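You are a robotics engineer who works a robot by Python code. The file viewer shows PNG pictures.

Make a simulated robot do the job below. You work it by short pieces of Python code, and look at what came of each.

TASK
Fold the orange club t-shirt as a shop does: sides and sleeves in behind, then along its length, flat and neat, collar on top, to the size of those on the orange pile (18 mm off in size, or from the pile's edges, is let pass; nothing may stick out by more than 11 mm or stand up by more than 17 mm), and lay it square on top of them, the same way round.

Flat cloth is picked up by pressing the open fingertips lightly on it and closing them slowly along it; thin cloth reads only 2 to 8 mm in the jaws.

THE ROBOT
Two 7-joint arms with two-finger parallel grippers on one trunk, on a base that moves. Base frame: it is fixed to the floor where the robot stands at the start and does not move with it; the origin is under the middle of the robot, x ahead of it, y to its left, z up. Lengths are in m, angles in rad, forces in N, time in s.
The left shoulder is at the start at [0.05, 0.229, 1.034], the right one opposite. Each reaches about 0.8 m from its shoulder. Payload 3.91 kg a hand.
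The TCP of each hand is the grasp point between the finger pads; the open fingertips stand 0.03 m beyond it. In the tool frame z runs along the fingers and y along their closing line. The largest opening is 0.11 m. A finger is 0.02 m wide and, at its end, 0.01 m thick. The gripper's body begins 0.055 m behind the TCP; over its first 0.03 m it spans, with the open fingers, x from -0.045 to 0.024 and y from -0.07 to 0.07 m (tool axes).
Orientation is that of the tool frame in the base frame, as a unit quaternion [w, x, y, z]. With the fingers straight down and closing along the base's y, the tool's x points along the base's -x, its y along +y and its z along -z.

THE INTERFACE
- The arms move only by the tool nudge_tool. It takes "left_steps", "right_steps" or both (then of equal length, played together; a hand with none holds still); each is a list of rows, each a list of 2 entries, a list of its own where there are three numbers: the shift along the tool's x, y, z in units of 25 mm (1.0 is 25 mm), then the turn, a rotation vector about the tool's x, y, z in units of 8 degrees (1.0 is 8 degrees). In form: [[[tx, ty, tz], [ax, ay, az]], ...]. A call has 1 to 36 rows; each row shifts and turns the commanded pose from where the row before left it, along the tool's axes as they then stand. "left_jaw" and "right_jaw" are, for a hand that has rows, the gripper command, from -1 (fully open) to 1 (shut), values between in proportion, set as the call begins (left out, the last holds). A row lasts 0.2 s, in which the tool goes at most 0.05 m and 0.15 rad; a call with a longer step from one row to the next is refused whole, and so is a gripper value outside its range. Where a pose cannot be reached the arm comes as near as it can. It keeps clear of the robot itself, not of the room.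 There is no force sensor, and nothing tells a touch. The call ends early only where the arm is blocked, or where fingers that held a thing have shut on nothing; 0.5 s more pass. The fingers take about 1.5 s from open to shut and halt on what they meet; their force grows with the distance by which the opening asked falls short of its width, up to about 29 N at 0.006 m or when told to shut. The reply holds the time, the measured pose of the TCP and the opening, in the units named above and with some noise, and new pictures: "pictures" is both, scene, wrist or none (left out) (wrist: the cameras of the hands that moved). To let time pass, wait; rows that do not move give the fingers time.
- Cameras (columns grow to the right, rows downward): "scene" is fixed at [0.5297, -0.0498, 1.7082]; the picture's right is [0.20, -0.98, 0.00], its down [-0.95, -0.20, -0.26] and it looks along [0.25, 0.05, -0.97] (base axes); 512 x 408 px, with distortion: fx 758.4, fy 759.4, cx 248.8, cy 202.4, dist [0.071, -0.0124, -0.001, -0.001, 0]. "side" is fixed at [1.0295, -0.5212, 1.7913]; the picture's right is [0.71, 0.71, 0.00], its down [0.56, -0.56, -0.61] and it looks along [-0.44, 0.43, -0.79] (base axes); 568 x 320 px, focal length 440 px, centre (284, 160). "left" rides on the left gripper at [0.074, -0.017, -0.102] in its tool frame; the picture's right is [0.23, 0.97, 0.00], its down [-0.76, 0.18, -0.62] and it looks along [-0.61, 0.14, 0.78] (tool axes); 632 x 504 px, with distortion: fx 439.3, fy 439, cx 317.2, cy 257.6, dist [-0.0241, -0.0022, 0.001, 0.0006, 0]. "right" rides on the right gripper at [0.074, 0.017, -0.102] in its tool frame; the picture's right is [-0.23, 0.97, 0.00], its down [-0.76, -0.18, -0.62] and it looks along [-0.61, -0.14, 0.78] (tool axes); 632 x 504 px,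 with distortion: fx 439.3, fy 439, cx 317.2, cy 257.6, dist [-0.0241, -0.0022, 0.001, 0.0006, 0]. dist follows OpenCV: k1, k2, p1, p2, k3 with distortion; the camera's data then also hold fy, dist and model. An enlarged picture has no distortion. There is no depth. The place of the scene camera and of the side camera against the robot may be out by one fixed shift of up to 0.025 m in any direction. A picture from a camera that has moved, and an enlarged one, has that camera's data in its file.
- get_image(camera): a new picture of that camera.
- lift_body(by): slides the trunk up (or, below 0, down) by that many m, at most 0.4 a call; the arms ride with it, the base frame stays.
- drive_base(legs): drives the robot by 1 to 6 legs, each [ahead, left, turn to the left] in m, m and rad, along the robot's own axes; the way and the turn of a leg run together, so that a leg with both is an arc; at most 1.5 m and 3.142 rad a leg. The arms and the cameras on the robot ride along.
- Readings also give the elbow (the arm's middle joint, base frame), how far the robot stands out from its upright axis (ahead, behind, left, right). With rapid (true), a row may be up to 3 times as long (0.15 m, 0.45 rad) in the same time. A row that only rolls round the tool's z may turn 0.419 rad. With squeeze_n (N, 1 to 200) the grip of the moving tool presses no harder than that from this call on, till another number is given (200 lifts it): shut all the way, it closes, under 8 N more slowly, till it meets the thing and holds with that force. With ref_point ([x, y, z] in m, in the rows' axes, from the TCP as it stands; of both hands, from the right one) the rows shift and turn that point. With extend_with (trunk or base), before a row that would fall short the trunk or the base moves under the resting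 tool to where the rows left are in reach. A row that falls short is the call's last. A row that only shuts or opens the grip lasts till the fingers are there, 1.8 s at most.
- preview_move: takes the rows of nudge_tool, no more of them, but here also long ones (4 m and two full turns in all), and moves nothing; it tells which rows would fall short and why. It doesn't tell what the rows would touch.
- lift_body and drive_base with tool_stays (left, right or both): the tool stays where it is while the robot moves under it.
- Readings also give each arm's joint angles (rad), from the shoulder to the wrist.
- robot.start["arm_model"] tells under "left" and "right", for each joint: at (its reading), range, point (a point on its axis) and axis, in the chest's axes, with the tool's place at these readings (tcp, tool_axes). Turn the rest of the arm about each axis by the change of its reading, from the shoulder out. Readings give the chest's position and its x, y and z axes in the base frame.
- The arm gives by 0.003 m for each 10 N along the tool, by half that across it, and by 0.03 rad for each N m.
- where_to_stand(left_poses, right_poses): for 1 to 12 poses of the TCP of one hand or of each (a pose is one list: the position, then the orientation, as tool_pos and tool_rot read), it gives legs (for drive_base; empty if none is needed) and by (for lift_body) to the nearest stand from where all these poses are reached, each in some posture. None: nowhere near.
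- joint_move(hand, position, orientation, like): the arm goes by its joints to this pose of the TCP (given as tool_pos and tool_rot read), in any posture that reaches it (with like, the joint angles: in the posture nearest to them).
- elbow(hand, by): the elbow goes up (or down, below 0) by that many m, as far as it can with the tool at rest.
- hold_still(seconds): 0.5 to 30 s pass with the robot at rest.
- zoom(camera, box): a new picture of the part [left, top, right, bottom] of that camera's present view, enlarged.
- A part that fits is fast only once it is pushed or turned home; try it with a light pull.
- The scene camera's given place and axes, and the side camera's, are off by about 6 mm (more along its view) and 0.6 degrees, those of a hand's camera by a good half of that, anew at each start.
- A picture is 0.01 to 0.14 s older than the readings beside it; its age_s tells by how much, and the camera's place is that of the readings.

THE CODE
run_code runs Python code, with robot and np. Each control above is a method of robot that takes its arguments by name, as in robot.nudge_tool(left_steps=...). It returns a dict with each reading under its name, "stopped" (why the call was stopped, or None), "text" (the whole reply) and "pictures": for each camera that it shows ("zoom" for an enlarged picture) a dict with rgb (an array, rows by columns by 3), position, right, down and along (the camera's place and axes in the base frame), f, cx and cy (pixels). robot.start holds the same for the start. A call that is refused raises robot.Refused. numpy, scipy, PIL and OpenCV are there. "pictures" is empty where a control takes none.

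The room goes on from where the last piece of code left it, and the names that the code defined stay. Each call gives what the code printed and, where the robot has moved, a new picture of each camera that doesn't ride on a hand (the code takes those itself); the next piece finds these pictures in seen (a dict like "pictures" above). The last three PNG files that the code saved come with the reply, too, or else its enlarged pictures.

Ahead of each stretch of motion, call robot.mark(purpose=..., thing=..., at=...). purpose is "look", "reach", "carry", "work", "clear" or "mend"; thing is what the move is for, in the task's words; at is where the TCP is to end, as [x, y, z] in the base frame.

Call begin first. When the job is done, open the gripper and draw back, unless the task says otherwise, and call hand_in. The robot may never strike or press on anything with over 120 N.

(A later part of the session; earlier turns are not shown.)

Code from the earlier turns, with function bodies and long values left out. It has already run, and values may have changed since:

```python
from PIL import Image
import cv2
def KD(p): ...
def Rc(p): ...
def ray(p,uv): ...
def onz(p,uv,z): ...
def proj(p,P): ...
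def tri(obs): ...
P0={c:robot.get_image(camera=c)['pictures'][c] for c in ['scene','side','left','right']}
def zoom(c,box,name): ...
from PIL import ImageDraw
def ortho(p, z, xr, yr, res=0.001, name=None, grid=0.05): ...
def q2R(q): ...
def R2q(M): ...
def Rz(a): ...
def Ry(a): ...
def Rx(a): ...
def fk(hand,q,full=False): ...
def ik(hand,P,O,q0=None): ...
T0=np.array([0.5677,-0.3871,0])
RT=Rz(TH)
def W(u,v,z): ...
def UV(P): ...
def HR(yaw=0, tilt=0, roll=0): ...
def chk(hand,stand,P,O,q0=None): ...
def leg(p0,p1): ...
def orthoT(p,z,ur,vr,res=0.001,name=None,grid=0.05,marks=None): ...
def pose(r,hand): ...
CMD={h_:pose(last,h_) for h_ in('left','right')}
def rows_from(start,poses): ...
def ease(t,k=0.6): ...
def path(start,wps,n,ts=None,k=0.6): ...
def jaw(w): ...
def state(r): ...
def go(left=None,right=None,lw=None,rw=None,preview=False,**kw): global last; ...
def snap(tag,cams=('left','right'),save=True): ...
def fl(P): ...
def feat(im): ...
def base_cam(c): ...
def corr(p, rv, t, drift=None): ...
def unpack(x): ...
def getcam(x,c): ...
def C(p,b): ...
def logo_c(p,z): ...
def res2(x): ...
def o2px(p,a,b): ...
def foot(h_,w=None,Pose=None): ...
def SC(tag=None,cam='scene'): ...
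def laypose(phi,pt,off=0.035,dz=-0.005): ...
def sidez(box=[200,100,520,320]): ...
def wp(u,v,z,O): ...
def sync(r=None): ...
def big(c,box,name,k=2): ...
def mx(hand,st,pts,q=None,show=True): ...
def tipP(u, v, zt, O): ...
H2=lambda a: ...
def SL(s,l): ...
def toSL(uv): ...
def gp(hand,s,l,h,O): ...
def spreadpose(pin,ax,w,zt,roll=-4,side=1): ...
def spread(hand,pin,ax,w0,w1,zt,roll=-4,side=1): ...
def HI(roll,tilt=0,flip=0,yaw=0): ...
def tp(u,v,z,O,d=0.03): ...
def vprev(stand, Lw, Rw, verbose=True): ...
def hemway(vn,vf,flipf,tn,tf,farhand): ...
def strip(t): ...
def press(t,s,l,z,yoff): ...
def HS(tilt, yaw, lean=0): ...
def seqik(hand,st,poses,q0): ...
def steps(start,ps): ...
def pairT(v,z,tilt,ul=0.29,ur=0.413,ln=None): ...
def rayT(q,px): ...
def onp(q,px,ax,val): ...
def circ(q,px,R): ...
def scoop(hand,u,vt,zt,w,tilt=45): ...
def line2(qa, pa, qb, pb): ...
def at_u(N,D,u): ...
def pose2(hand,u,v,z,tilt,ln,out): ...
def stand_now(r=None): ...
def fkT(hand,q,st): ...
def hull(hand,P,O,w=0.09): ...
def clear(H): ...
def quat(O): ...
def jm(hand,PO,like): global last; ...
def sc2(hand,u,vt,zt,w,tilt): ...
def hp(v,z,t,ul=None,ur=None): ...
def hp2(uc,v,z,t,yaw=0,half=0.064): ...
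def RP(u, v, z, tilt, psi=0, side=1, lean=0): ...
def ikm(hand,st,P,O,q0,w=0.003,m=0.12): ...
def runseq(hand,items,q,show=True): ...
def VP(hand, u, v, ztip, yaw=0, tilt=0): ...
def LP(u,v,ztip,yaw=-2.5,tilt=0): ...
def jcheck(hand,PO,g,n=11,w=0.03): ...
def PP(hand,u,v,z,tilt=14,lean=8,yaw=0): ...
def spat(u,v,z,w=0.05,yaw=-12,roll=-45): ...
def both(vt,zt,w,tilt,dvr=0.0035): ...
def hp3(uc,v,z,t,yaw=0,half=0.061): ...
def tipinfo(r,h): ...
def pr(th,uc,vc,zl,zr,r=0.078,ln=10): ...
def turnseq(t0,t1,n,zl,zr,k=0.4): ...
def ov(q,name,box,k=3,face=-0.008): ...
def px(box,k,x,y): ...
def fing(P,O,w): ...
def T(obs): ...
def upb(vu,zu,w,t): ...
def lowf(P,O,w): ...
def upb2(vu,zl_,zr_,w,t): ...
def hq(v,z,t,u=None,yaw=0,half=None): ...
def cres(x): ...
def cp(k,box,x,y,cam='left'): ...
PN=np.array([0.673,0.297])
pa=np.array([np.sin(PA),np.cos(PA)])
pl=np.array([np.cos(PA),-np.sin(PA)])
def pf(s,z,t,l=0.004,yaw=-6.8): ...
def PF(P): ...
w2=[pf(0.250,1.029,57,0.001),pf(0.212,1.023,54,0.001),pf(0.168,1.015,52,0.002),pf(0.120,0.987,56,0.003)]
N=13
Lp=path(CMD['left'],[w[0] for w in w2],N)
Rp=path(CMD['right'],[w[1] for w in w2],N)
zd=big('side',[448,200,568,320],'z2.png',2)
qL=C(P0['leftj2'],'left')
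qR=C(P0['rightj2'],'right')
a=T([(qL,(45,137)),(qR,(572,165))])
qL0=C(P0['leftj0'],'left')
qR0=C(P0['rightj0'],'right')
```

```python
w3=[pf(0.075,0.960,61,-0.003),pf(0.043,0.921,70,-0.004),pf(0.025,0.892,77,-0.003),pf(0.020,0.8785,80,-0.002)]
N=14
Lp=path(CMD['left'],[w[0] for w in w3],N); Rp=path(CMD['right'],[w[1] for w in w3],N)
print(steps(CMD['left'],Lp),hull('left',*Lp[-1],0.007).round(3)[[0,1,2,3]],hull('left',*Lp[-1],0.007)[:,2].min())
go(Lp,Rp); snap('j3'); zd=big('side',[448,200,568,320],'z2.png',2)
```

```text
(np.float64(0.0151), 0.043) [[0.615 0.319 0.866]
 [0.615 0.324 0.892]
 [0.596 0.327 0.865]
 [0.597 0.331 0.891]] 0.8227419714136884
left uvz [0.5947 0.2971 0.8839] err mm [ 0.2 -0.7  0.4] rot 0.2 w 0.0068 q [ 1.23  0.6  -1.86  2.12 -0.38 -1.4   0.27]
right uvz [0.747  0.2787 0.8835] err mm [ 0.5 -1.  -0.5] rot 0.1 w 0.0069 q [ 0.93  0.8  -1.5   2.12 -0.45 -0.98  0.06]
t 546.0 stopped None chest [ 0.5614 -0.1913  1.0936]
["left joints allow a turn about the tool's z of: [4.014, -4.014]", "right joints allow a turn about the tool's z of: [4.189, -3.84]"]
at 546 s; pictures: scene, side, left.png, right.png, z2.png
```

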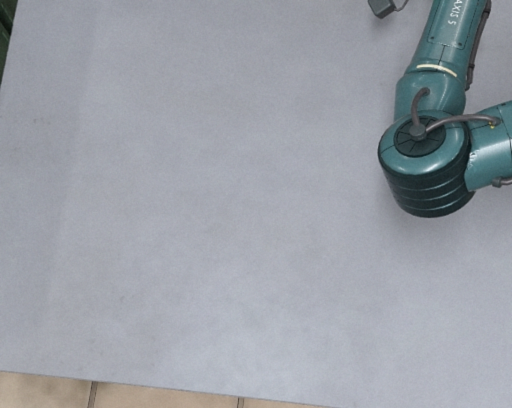

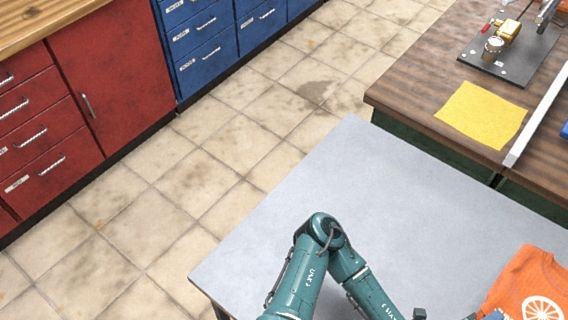

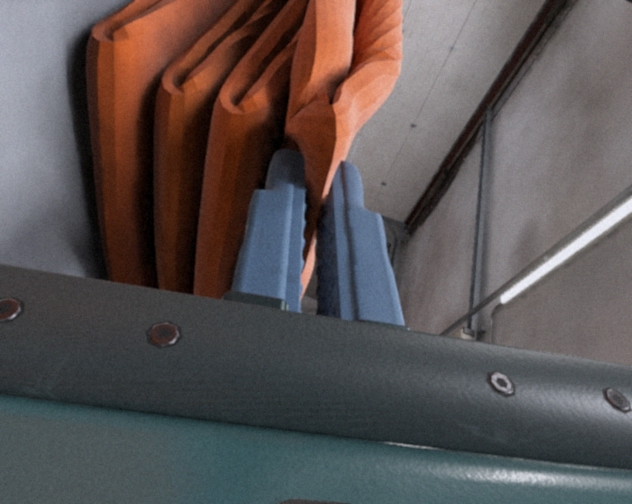

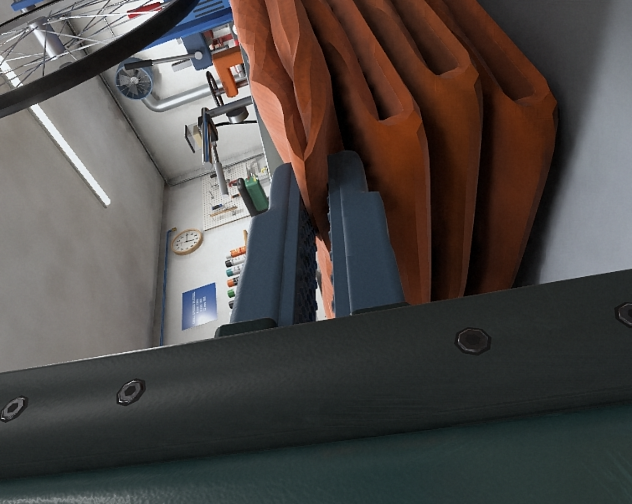

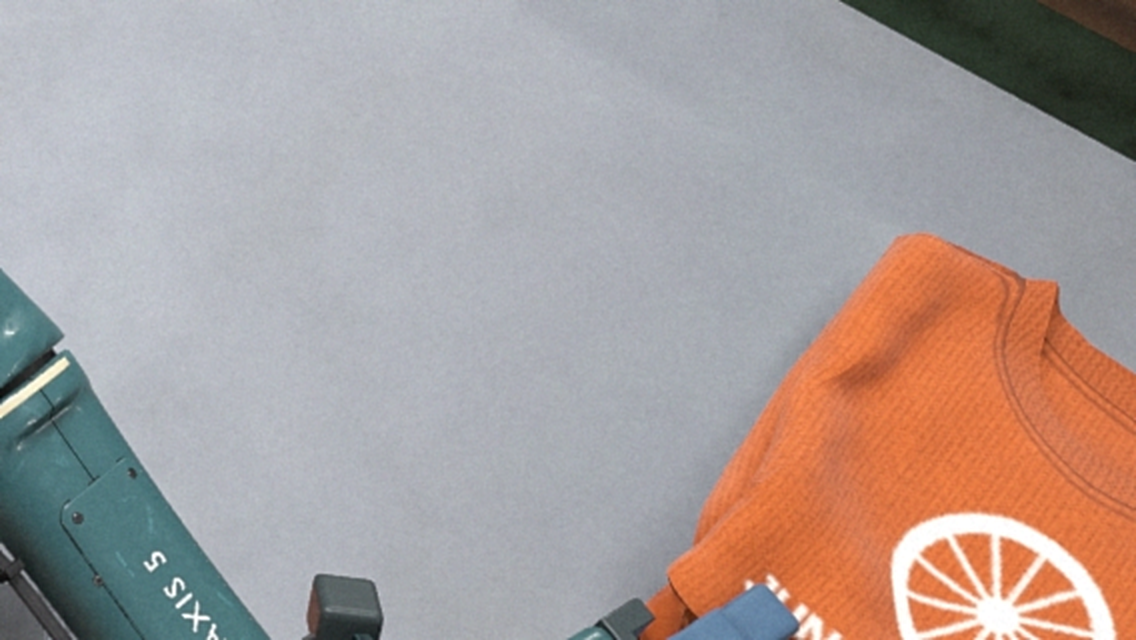

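```python
qL=C(P0['leftj3'],'left'); qR=C(P0['rightj3'],'right')
print(PF(UV(qL['position'])).round(3),PF(UV(qR['position'])).round(3))
for nm,p,zs in (('logo',(497,307),(0.87,0.88)),('collar tip',(528,141),(0.865,0.875)),('shoulder',(458,117),(0.875,0.89)),('left mid',(385,200),(0.865,0.875)),('left low',(349,265),(0.865,0.875)),('fold corner',(334,288),(0.875,0.885))):
    print(nm,[PF(onp(zd,p,2,z)).round(3) for z in zs])
print('pile (before):',[PF(onp(zd,p,2,0.856)).round(3) for p in((492,305),(528,157),(468,142),(347,300))])
def onl(q,p,l):
    a,d=rayT(q,p); t=(l-(a[:2]-PN)@pl)/(d[:2]@pl); return PF(a+t*d).round(3)
for nm,p in (('pile top near-left',(232,110)),('2nd',(172,92)),('3rd',(98,38)),('pack corner',(333,103))): print(nm,[onl(qL,p,l) for l in(-0.105,-0.098,-0.09)])
for nm,p in (('pile top near-right',(412,118)),('2nd',(470,75)),('3rd',(548,100)),('pack corner',(303,165))): print(nm,[onl(qR,p,l) for l in(0.096,0.09,0.083)])
big('left',[200,0,440,200],'zl.png',1); big('right',[200,0,460,200],'zr.png',1)
```

```text
[-0.171 -0.097  0.884] [ 0.175 -0.085  0.882]
logo [array([-0.007,  0.087,  0.87 ]), array([-0.008,  0.081,  0.88 ])]
collar tip [array([-0.057,  0.244,  0.865]), array([-0.058,  0.235,  0.875])]
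shoulder [array([-0.11 ,  0.213,  0.875]), array([-0.111,  0.201,  0.89 ])]
left mid [array([-0.113,  0.105,  0.865]), array([-0.113,  0.099,  0.875])]
left low [array([-0.104,  0.035,  0.865]), array([-0.104,  0.029,  0.875])]
fold corner [array([-0.102,  0.004,  0.875]), array([-0.103, -0.002,  0.885])]
pile (before): [array([-0.008,  0.095,  0.856]), array([-0.049,  0.237,  0.856]), array([-0.092,  0.212,  0.856]), array([-0.089,  0.014,  0.856])]
pile top near-left [array([-0.105, -0.007,  0.857]), array([-0.098,  0.003,  0.854]), array([-0.09 ,  0.014,  0.851])]
2nd [array([-0.105, -0.008,  0.842]), array([-0.098,  0.002,  0.837]), array([-0.09 ,  0.013,  0.832])]
3rd [array([-0.105,  0.004,  0.816]), array([-0.098,  0.015,  0.809]), array([-0.09 ,  0.027,  0.8  ])]
pack corner [array([-0.105,  0.011,  0.879]), array([-0.098,  0.022,  0.879]), array([-0.09 ,  0.035,  0.878])]
pile top near-right [array([0.096, 0.005, 0.851]), array([0.09 , 0.012, 0.849]), array([0.083, 0.02 , 0.846])]
2nd [array([0.096, 0.014, 0.831]), array([0.09 , 0.022, 0.827]), array([0.083, 0.03 , 0.822])]
3rd [array([ 0.096, -0.005,  0.819]), array([0.09 , 0.001, 0.814]), array([0.083, 0.008, 0.809])]
pack corner [array([0.096, 0.002, 0.882]), array([0.09 , 0.008, 0.882]), array([0.083, 0.016, 0.882])]
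at 546 s; pictures: zl.png, zr.png
```

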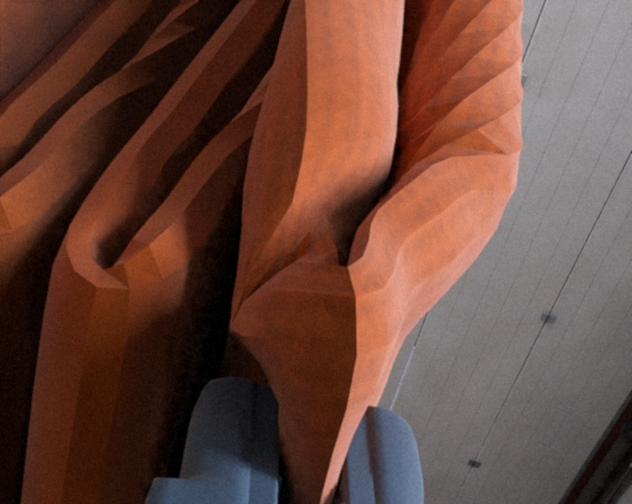

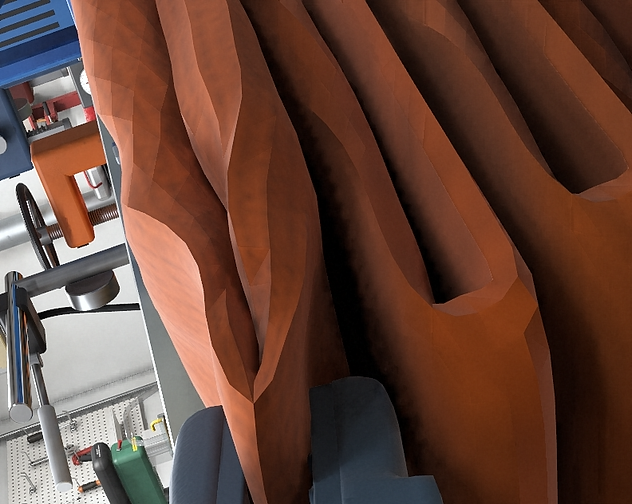

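```python
rows=[pf(0.020,0.8800,80,-0.002),pf(0.020,0.8845,80,-0.002),pf(0.018,0.8865,80,-0.002)]
wps=[pf(0.000,0.886,80,-0.002),pf(-0.022,0.886,79,-0.002),pf(-0.034,0.900,72,-0.002)]
N=9
Lp=[w[0] for w in rows]+path(rows[-1][0],[w[0] for w in wps],N); Rp=[w[1] for w in rows]+path(rows[-1][1],[w[1] for w in wps],N)
print(steps(CMD['left'],Lp))
robot.mark(purpose='clear',thing='fold of the t-shirt on the pile',at=[float(x) for x in Lp[-1][0]])
go(Lp,Rp,lw=0.028,rw=0.028); snap('j4'); zd=big('side',[448,200,568,320],'z2.png',2)
```

```text
(np.float64(0.0116), 0.034)
left uvz [0.5866 0.2438 0.9099] err mm [-0.3 -1.5  0.9] rot 0.3 w 0.0277 q [ 1.24  0.61 -1.8   2.34 -0.18 -1.56  0.18]
right uvz [0.7391 0.2259 0.9094] err mm [ 0.2 -1.4 -0.1] rot 0.2 w 0.0279 q [ 0.99  0.87 -1.5   2.36 -0.2  -1.14 -0.06]
t 549.3 stopped None chest [ 0.5614 -0.1912  1.0943]
["left joints allow a turn about the tool's z of: [4.014, -4.014]", "right joints allow a turn about the tool's z of: [4.189, -3.84]"]
at 549 s; pictures: scene, side, left.png, right.png, z2.png
```

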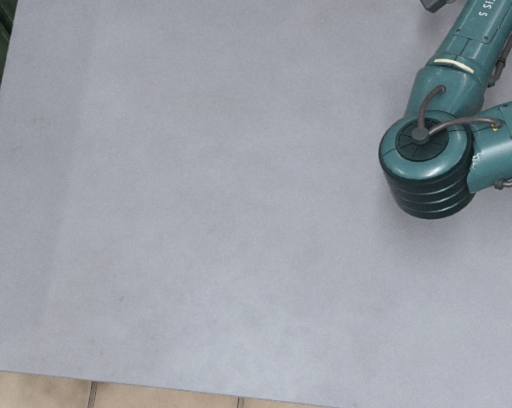

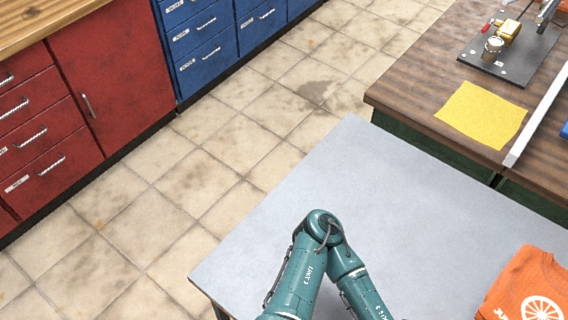

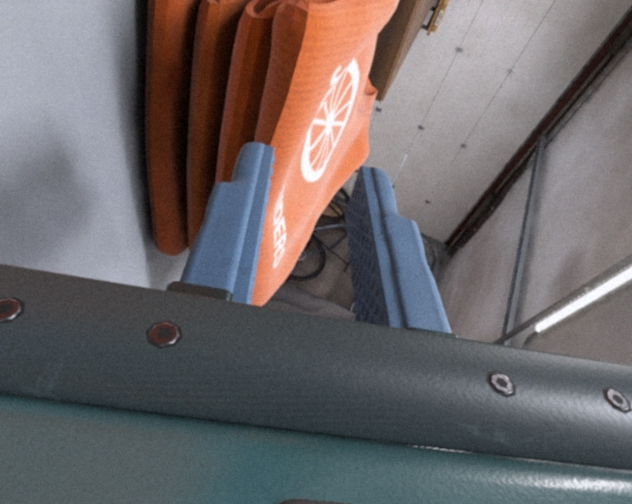

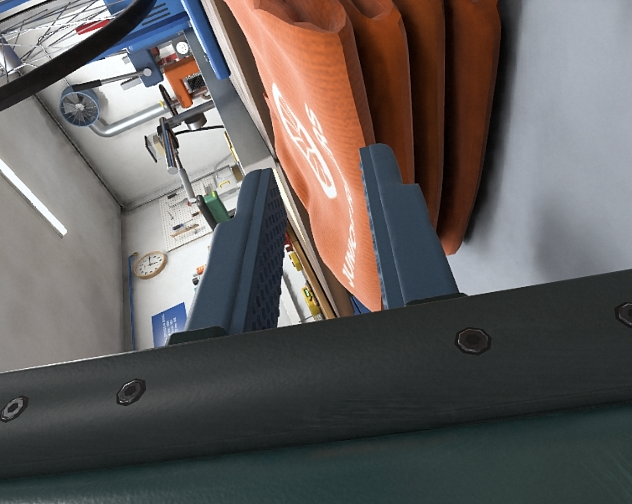

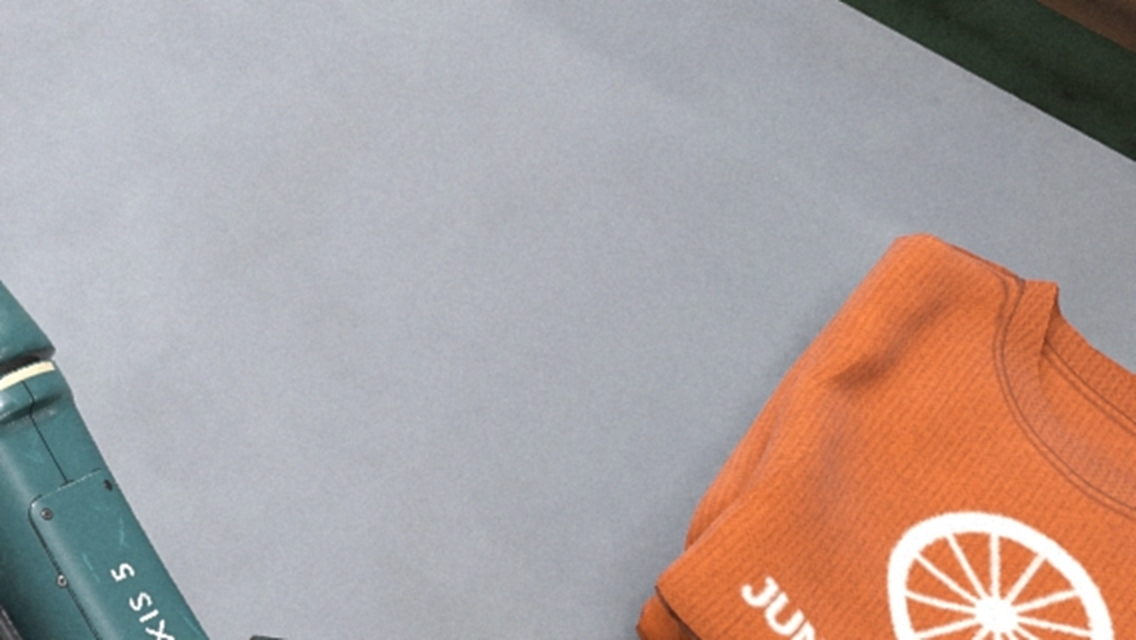

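```python
def VF(hand,l,s,z,tilt=0,dyaw=0,lean=0):
    c=PN+s*pa+l*pl; sg=1 if hand=='left' else -1
    return tp(c[0],c[1],z,Rz(-8.3+dyaw)@HS(tilt,270*sg,sg*lean))
A=[VF('left',-0.080,-0.005,0.950,48,0,10),VF('left',-0.105,0.105,0.975,3)]
B=[VF('right',0.075,-0.005,0.950,48,0,10),VF('right',0.095,0.105,0.975,3)]
N=14; ts=[0.38,1.0]
Lp=path(CMD['left'],A,N,ts,k=0.4); Rp=path(CMD['right'],B,N,ts,k=0.4)
print(steps(CMD['left'],Lp),steps(CMD['right'],Rp))
for i in range(N):
    Hh=PF(hull('left',*Lp[i],min(0.11,0.04+0.015*(i+1)))[:4]); j=np.argmin(Hh[:,2]); print(Hh[j,1:].round(3),end=' ')
r=go(Lp,Rp,preview=True)
if 'every row' in r['text'] and max(steps(CMD['left'],Lp)[1],steps(CMD['right'],Rp)[1])<0.15:
    robot.mark(purpose='reach',thing='side edges of the t-shirt on the pile, to pat them flat',at=[float(x) for x in Lp[-1][0]])
    go(Lp,Rp,lw=0.10,rw=0.10); snap('j5')
```

```text
(np.float64(0.0185), 0.113) (np.float64(0.0185), 0.113)
[-0.045  0.872] [-0.047  0.876] [-0.048  0.88 ] [-0.05   0.886] [-0.05   0.894] [-0.046  0.904] [-0.04   0.915] [-0.032  0.926] [-0.021  0.936] [-0.009  0.946] [0.004 0.955] [0.017 0.962] [0.029 0.967] [0.04  0.972] every row is in reach
left uvz [0.5842 0.4131 1.0055] err mm [ 0.2 -1.4  0.5] rot 0.4 w 0.1005 q [ 1.65  0.21 -1.33  0.93  1.45 -1.78 -0.8 ]
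right uvz [0.7817 0.3846 1.0048] err mm [-0.3 -1.1 -0.2] rot 0.2 w 0.1001 q [ 1.62  0.18 -1.26  0.85  1.37 -1.8  -0.97]
t 552.5 stopped None chest [ 0.5615 -0.1913  1.0942]
["left joints allow a turn about the tool's z of: [2.094, -3.84]", "right joints allow a turn about the tool's z of: [4.014, -1.92]"]
at 552 s; pictures: scene, side, left.png, right.png
```

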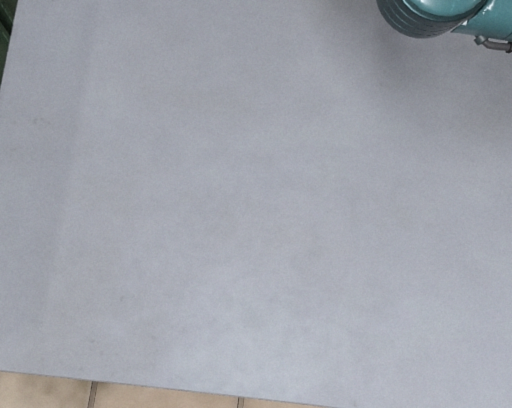

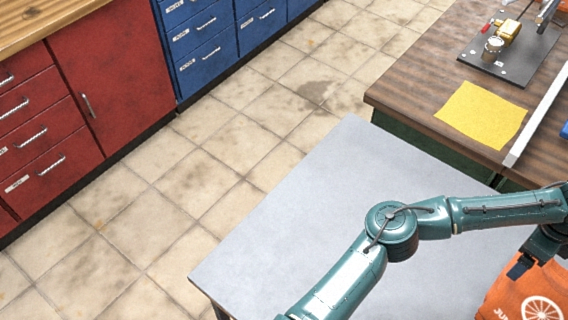

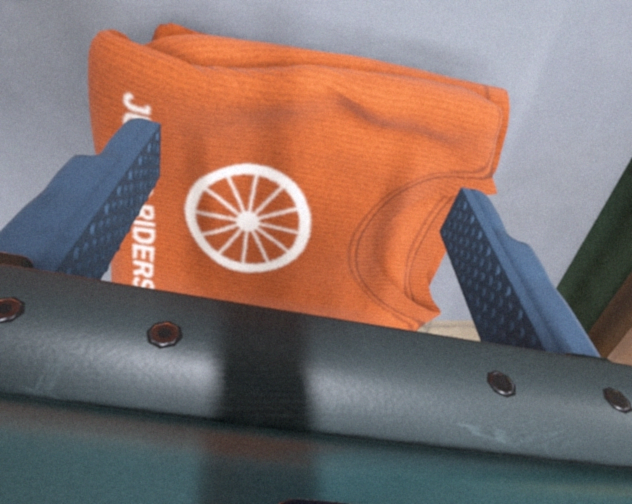

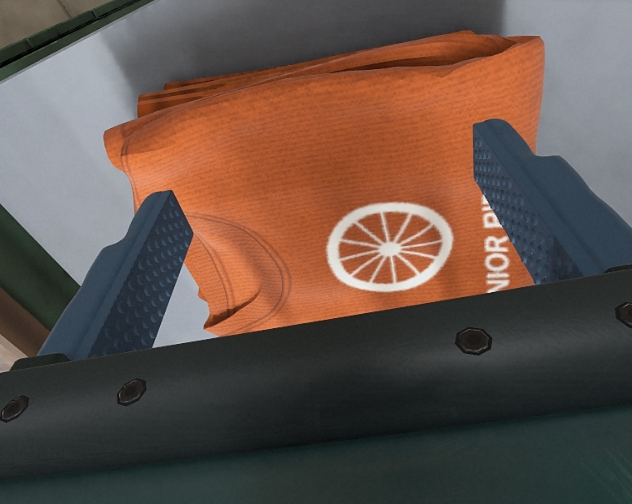

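```python
def orthoP(p,z,lr,sr,res=0.0004,name=None,grid=0.02):
    ls=np.arange(lr[0],lr[1],res); ss=np.arange(sr[1],sr[0],-res); S,L=np.meshgrid(ss,ls,indexing='ij')
    uv=PN+S.reshape(-1,1)*pa+L.reshape(-1,1)*pl
    Pw=np.c_[uv,np.full(len(uv),z)]@RT.T+T0
    px_=proj(p,Pw).astype('f4'); c=(Pw-np.array(p['position']))@Rc(p).T; px_[(c[:,2]<0.01)|((c[:,0]**2+c[:,1]**2)>2*c[:,2]**2)]=-10
    im=cv2.remap(p['rgb'],px_[:,0].reshape(S.shape),px_[:,1].reshape(S.shape),cv2.INTER_CUBIC)
    I=Image.fromarray(im); d=ImageDraw.Draw(I,'RGBA')
    for g in np.arange(np.ceil(sr[0]/grid)*grid,sr[1],grid):
        r=(sr[1]-g)/res; d.line([(0,r),(I.width,r)],fill=(0,255,255,50)); d.text((2,r-10),f'{g:.2f}',fill=(255,255,0,255))
    for g in np.arange(np.ceil(lr[0]/grid)*grid,lr[1],grid):
        r=(g-lr[0])/res; d.line([(r,0),(r,I.height)],fill=(0,255,255,50)); d.text((r+2,2),f'{g:.2f}',fill=(255,255,0,255))
    if name: I.save(name)
    return I
qL=C(P0['leftj5'],'left'); qR=C(P0['rightj5'],'right')
print(PF(UV(qL['position'])).round(3),PF(UV(qR['position'])).round(3))
a=T([(qL,(247,221)),(qR,(390,249))]); print('logo',PF(a[0]).round(4),a[1])
a=T([(qL,(496,192)),(qR,(204,328))]); print('L tip',PF(a[0]).round(4),a[1])
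orthoP(qL,0.878,(-0.15,0.14),(-0.04,0.28),name='oL.png'); orthoP(qR,0.878,(-0.15,0.14),(-0.04,0.28),name='oR.png')
```

```text
[-0.176  0.082  1.109] [0.168 0.082 1.107]
logo [-0.0155  0.0865  0.8785] [0.0011, 0.0011]
L tip [-0.066   0.2379  0.8773] [0.0038, 0.0038]
at 552 s; pictures: oL.png, oR.png
```

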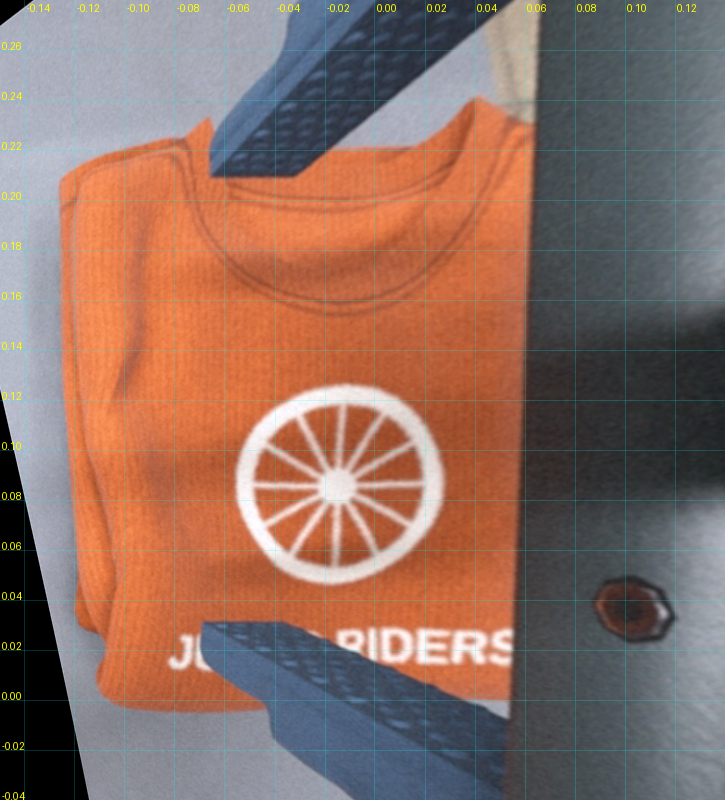

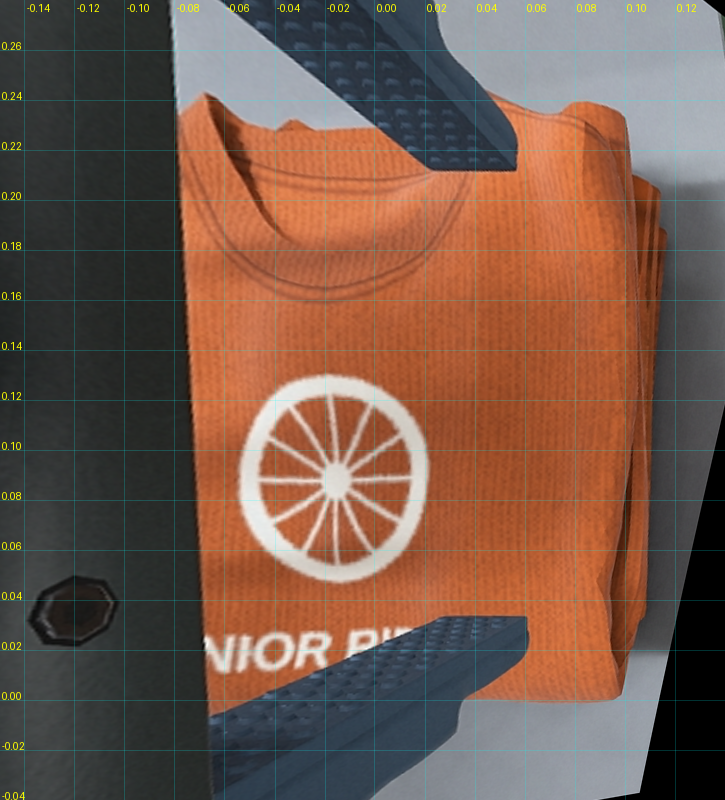

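```python
zl1=big('left',[320,40,530,210],'zl.png',2); zr1=big('right',[90,40,330,230],'zr.png',2); zr2=big('right',[320,10,560,200],'zr2.png',2)
```

```text
at 552 s; pictures: zl.png, zr.png, zr2.png
```

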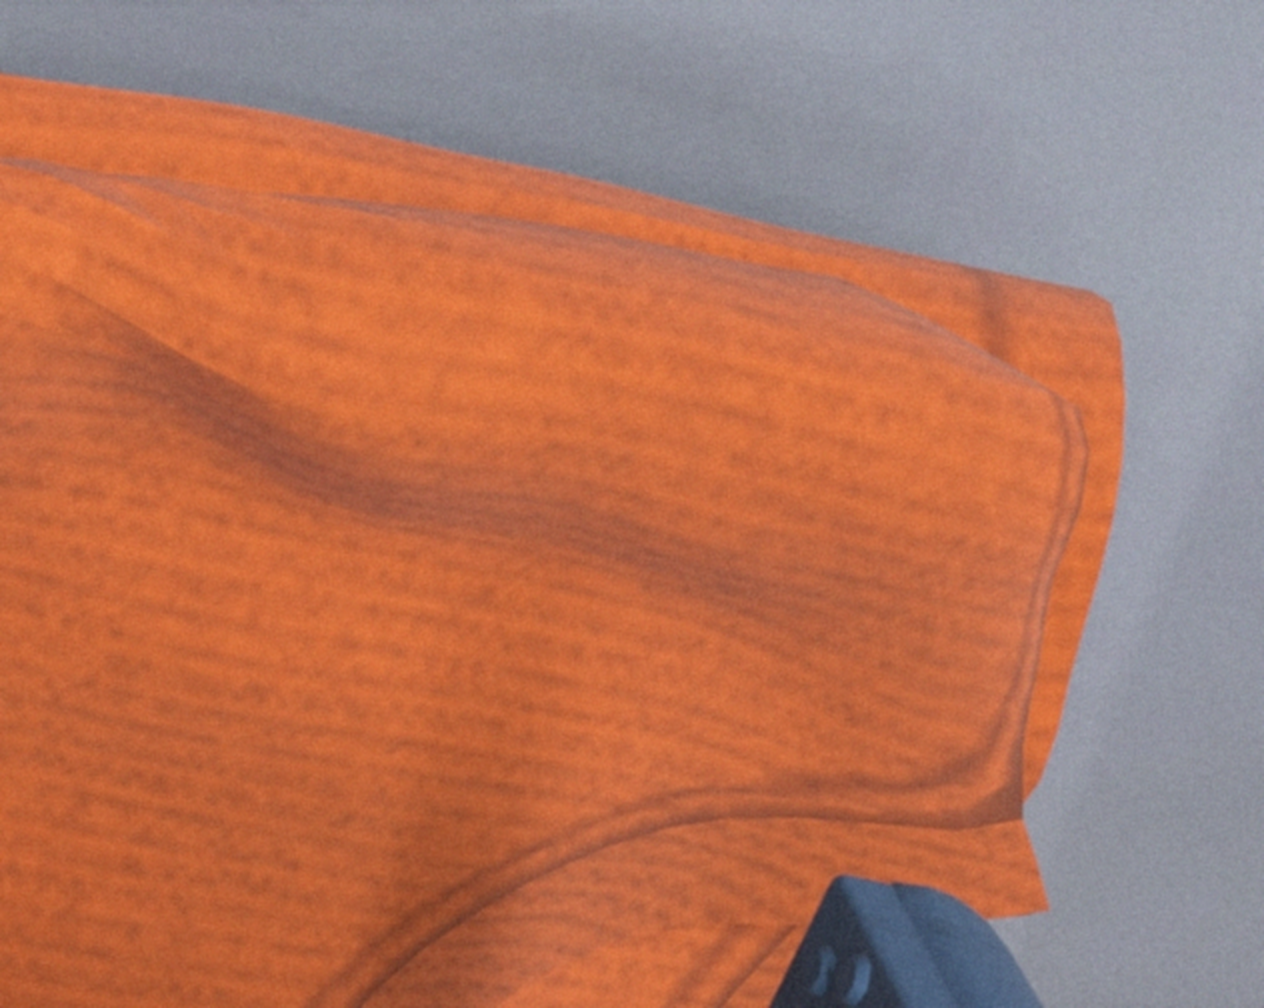

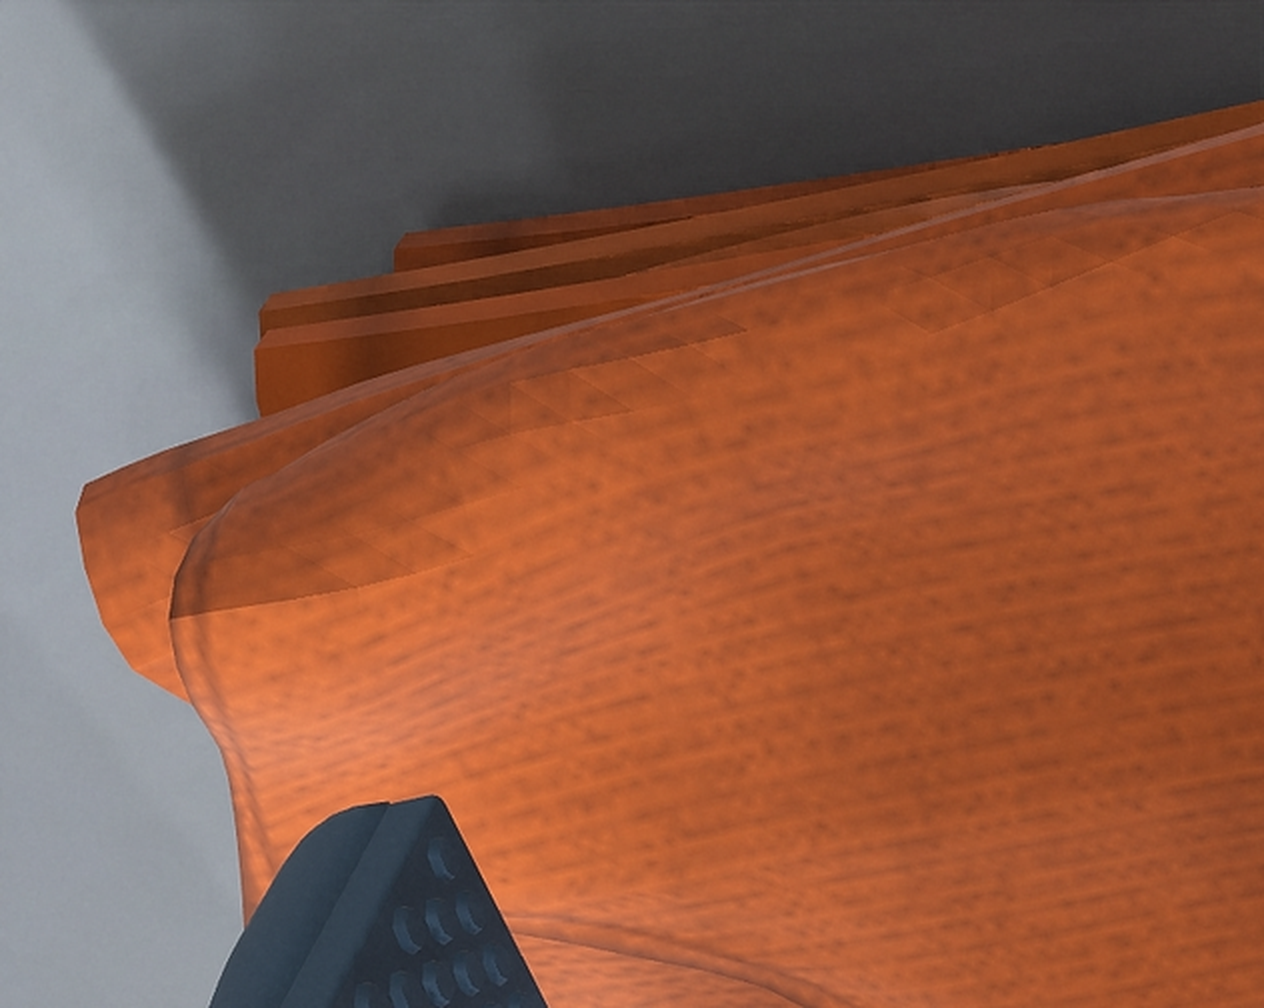

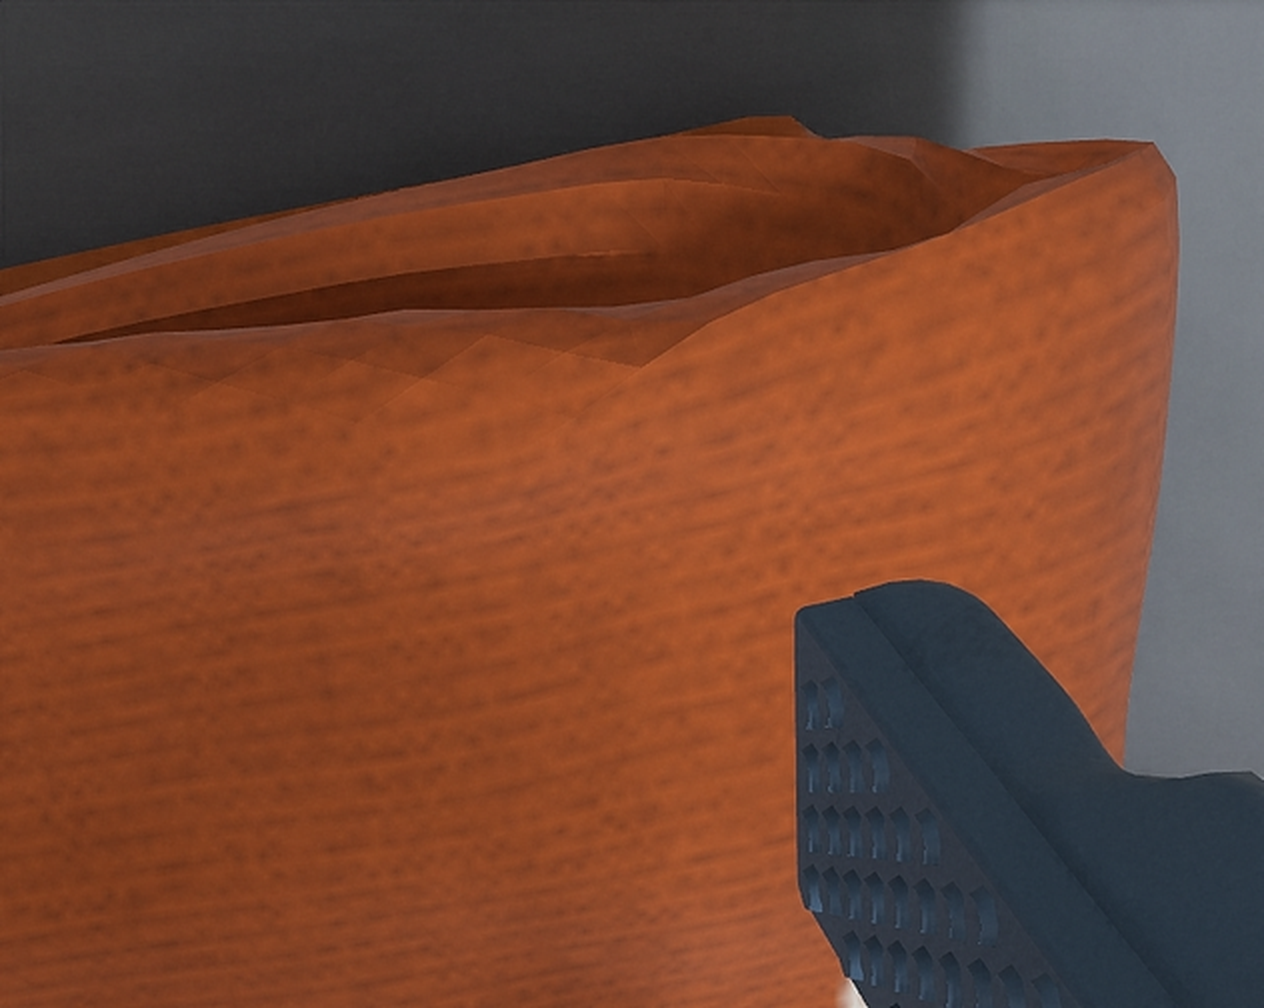

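```python
print('side cam, pile top shirt left edge',[PF(onp(zd,(x/2,y/2),2,0.852)).round(3) for x,y in((688,600),(740,535),(790,475),(850,385),(915,298))])
print('side cam, pile bottom shirt left edge',[PF(onp(zd,(x/2,y/2),2,0.81)).round(3) for x,y in((641,610),(740,495),(830,395),(890,320))])
print('side cam, my lower half',[PF(onp(zd,(x/2,y/2),2,0.864)).round(3) for x,y in((688,535),(725,470),(770,398),(830,315),(895,240))])
print('side cam, my top half',[PF(onp(zd,(x/2,y/2),2,0.882)).round(3) for x,y in((657,585),(700,540),(750,470),(800,375),(905,240))])
print('R cam pile top hem corner',PF(onp(zr1,(262/2,338/2),2,0.845)).round(3),'2nd',PF(onp(zr1,(268/2,296/2),2,0.825)).round(3),'3rd',PF(onp(zr1,(405/2,233/2),2,0.805)).round(3))
print('R cam my hem',[PF(onp(zr1,(x/2,y/2),2,0.872)).round(3) for x,y in((82,485),(300,402),(700,290),(1260,122))])
print('R cam my top',[PF(onp(zr1,(x/2,y/2),2,0.888)).round(3) for x,y in((175,590),(240,492),(450,380),(800,272),(1260,185))])
print('R cam my lower near',[PF(onp(zr2,(x/2,y/2),2,0.866)).round(3) for x,y in((5,297),(400,190),(700,135),(900,137))],'fold',PF(onp(zr2,(1150/2,142/2),2,0.872)).round(3))
print('R cam my top near',[PF(onp(zr2,(x/2,y/2),2,0.884)).round(3) for x,y in((5,350),(400,312),(700,295),(950,232))])
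print('R cam pile near corner',PF(onp(zr2,(790/2,117/2),2,0.812)).round(3))
# heights from two views
zd2=big('side',[488,230,568,320],'z2.png',2)
qL4=C(P0['leftj4'],'left'); qR4=C(P0['rightj4'],'right')
a=T([(zl1,(1080/2,410/2)),(zd,(920/2,236/2))]); print('L shoulder corner',PF(a[0]).round(3),a[1])
for z in (0.885,0.895,0.905): 
    P=onp(zr1,(172/2,615/2),2,z); print(z,PF(P).round(3),proj(qL4,W(*P)).round(0))
Image.fromarray(P0['leftj4']['rgb'][0:200,300:420]).resize((600,1000),Image.BICUBIC).save('c.png')
```

```text
side cam, pile top shirt left edge [array([-0.09 ,  0.014,  0.852]), array([-0.09 ,  0.053,  0.852]), array([-0.09 ,  0.091,  0.852]), array([-0.093,  0.145,  0.852]), array([-0.094,  0.202,  0.852])]
side cam, pile bottom shirt left edge [array([-0.099,  0.02 ,  0.81 ]), array([-0.097,  0.094,  0.81 ]), array([-0.094,  0.163,  0.81 ]), array([-0.094,  0.216,  0.81 ])]
side cam, my lower half [array([-0.105,  0.031,  0.864]), array([-0.109,  0.065,  0.864]), array([-0.113,  0.107,  0.864]), array([-0.116,  0.159,  0.864]), array([-0.115,  0.212,  0.864])]
side cam, my top half [array([-0.103, -0.006,  0.882]), array([-0.102,  0.022,  0.882]), array([-0.103,  0.062,  0.882]), array([-0.111,  0.113,  0.882]), array([-0.112,  0.201,  0.882])]
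R cam pile top hem corner [0.102 0.224 0.845] 2nd [0.101 0.231 0.825] 3rd [0.1   0.22  0.805]
R cam my hem [array([0.098, 0.237, 0.872]), array([0.101, 0.208, 0.872]), array([0.103, 0.162, 0.872]), array([0.107, 0.102, 0.872])]
R cam my top [array([0.09 , 0.223, 0.888]), array([0.099, 0.211, 0.888]), array([0.105, 0.184, 0.888]), array([0.107, 0.146, 0.888]), array([0.105, 0.102, 0.888])]
R cam my lower near [array([0.105, 0.107, 0.866]), array([0.106, 0.067, 0.866]), array([0.104, 0.039, 0.866]), array([0.1  , 0.021, 0.866])] fold [0.096 0.    0.872]
R cam my top near [array([0.105, 0.106, 0.884]), array([0.1  , 0.07 , 0.884]), array([0.096, 0.043, 0.884]), array([0.096, 0.021, 0.884])]
R cam pile near corner [0.09  0.019 0.812]
L shoulder corner [-0.11   0.224  0.859] [0.0024, 0.0024]
0.885 [0.086 0.227 0.885] [[358. 136.]]
0.895 [0.09  0.22  0.895] [[364. 146.]]
0.905 [0.094 0.214 0.905] [[370. 157.]]
at 552 s; pictures: z2.png, c.png
```

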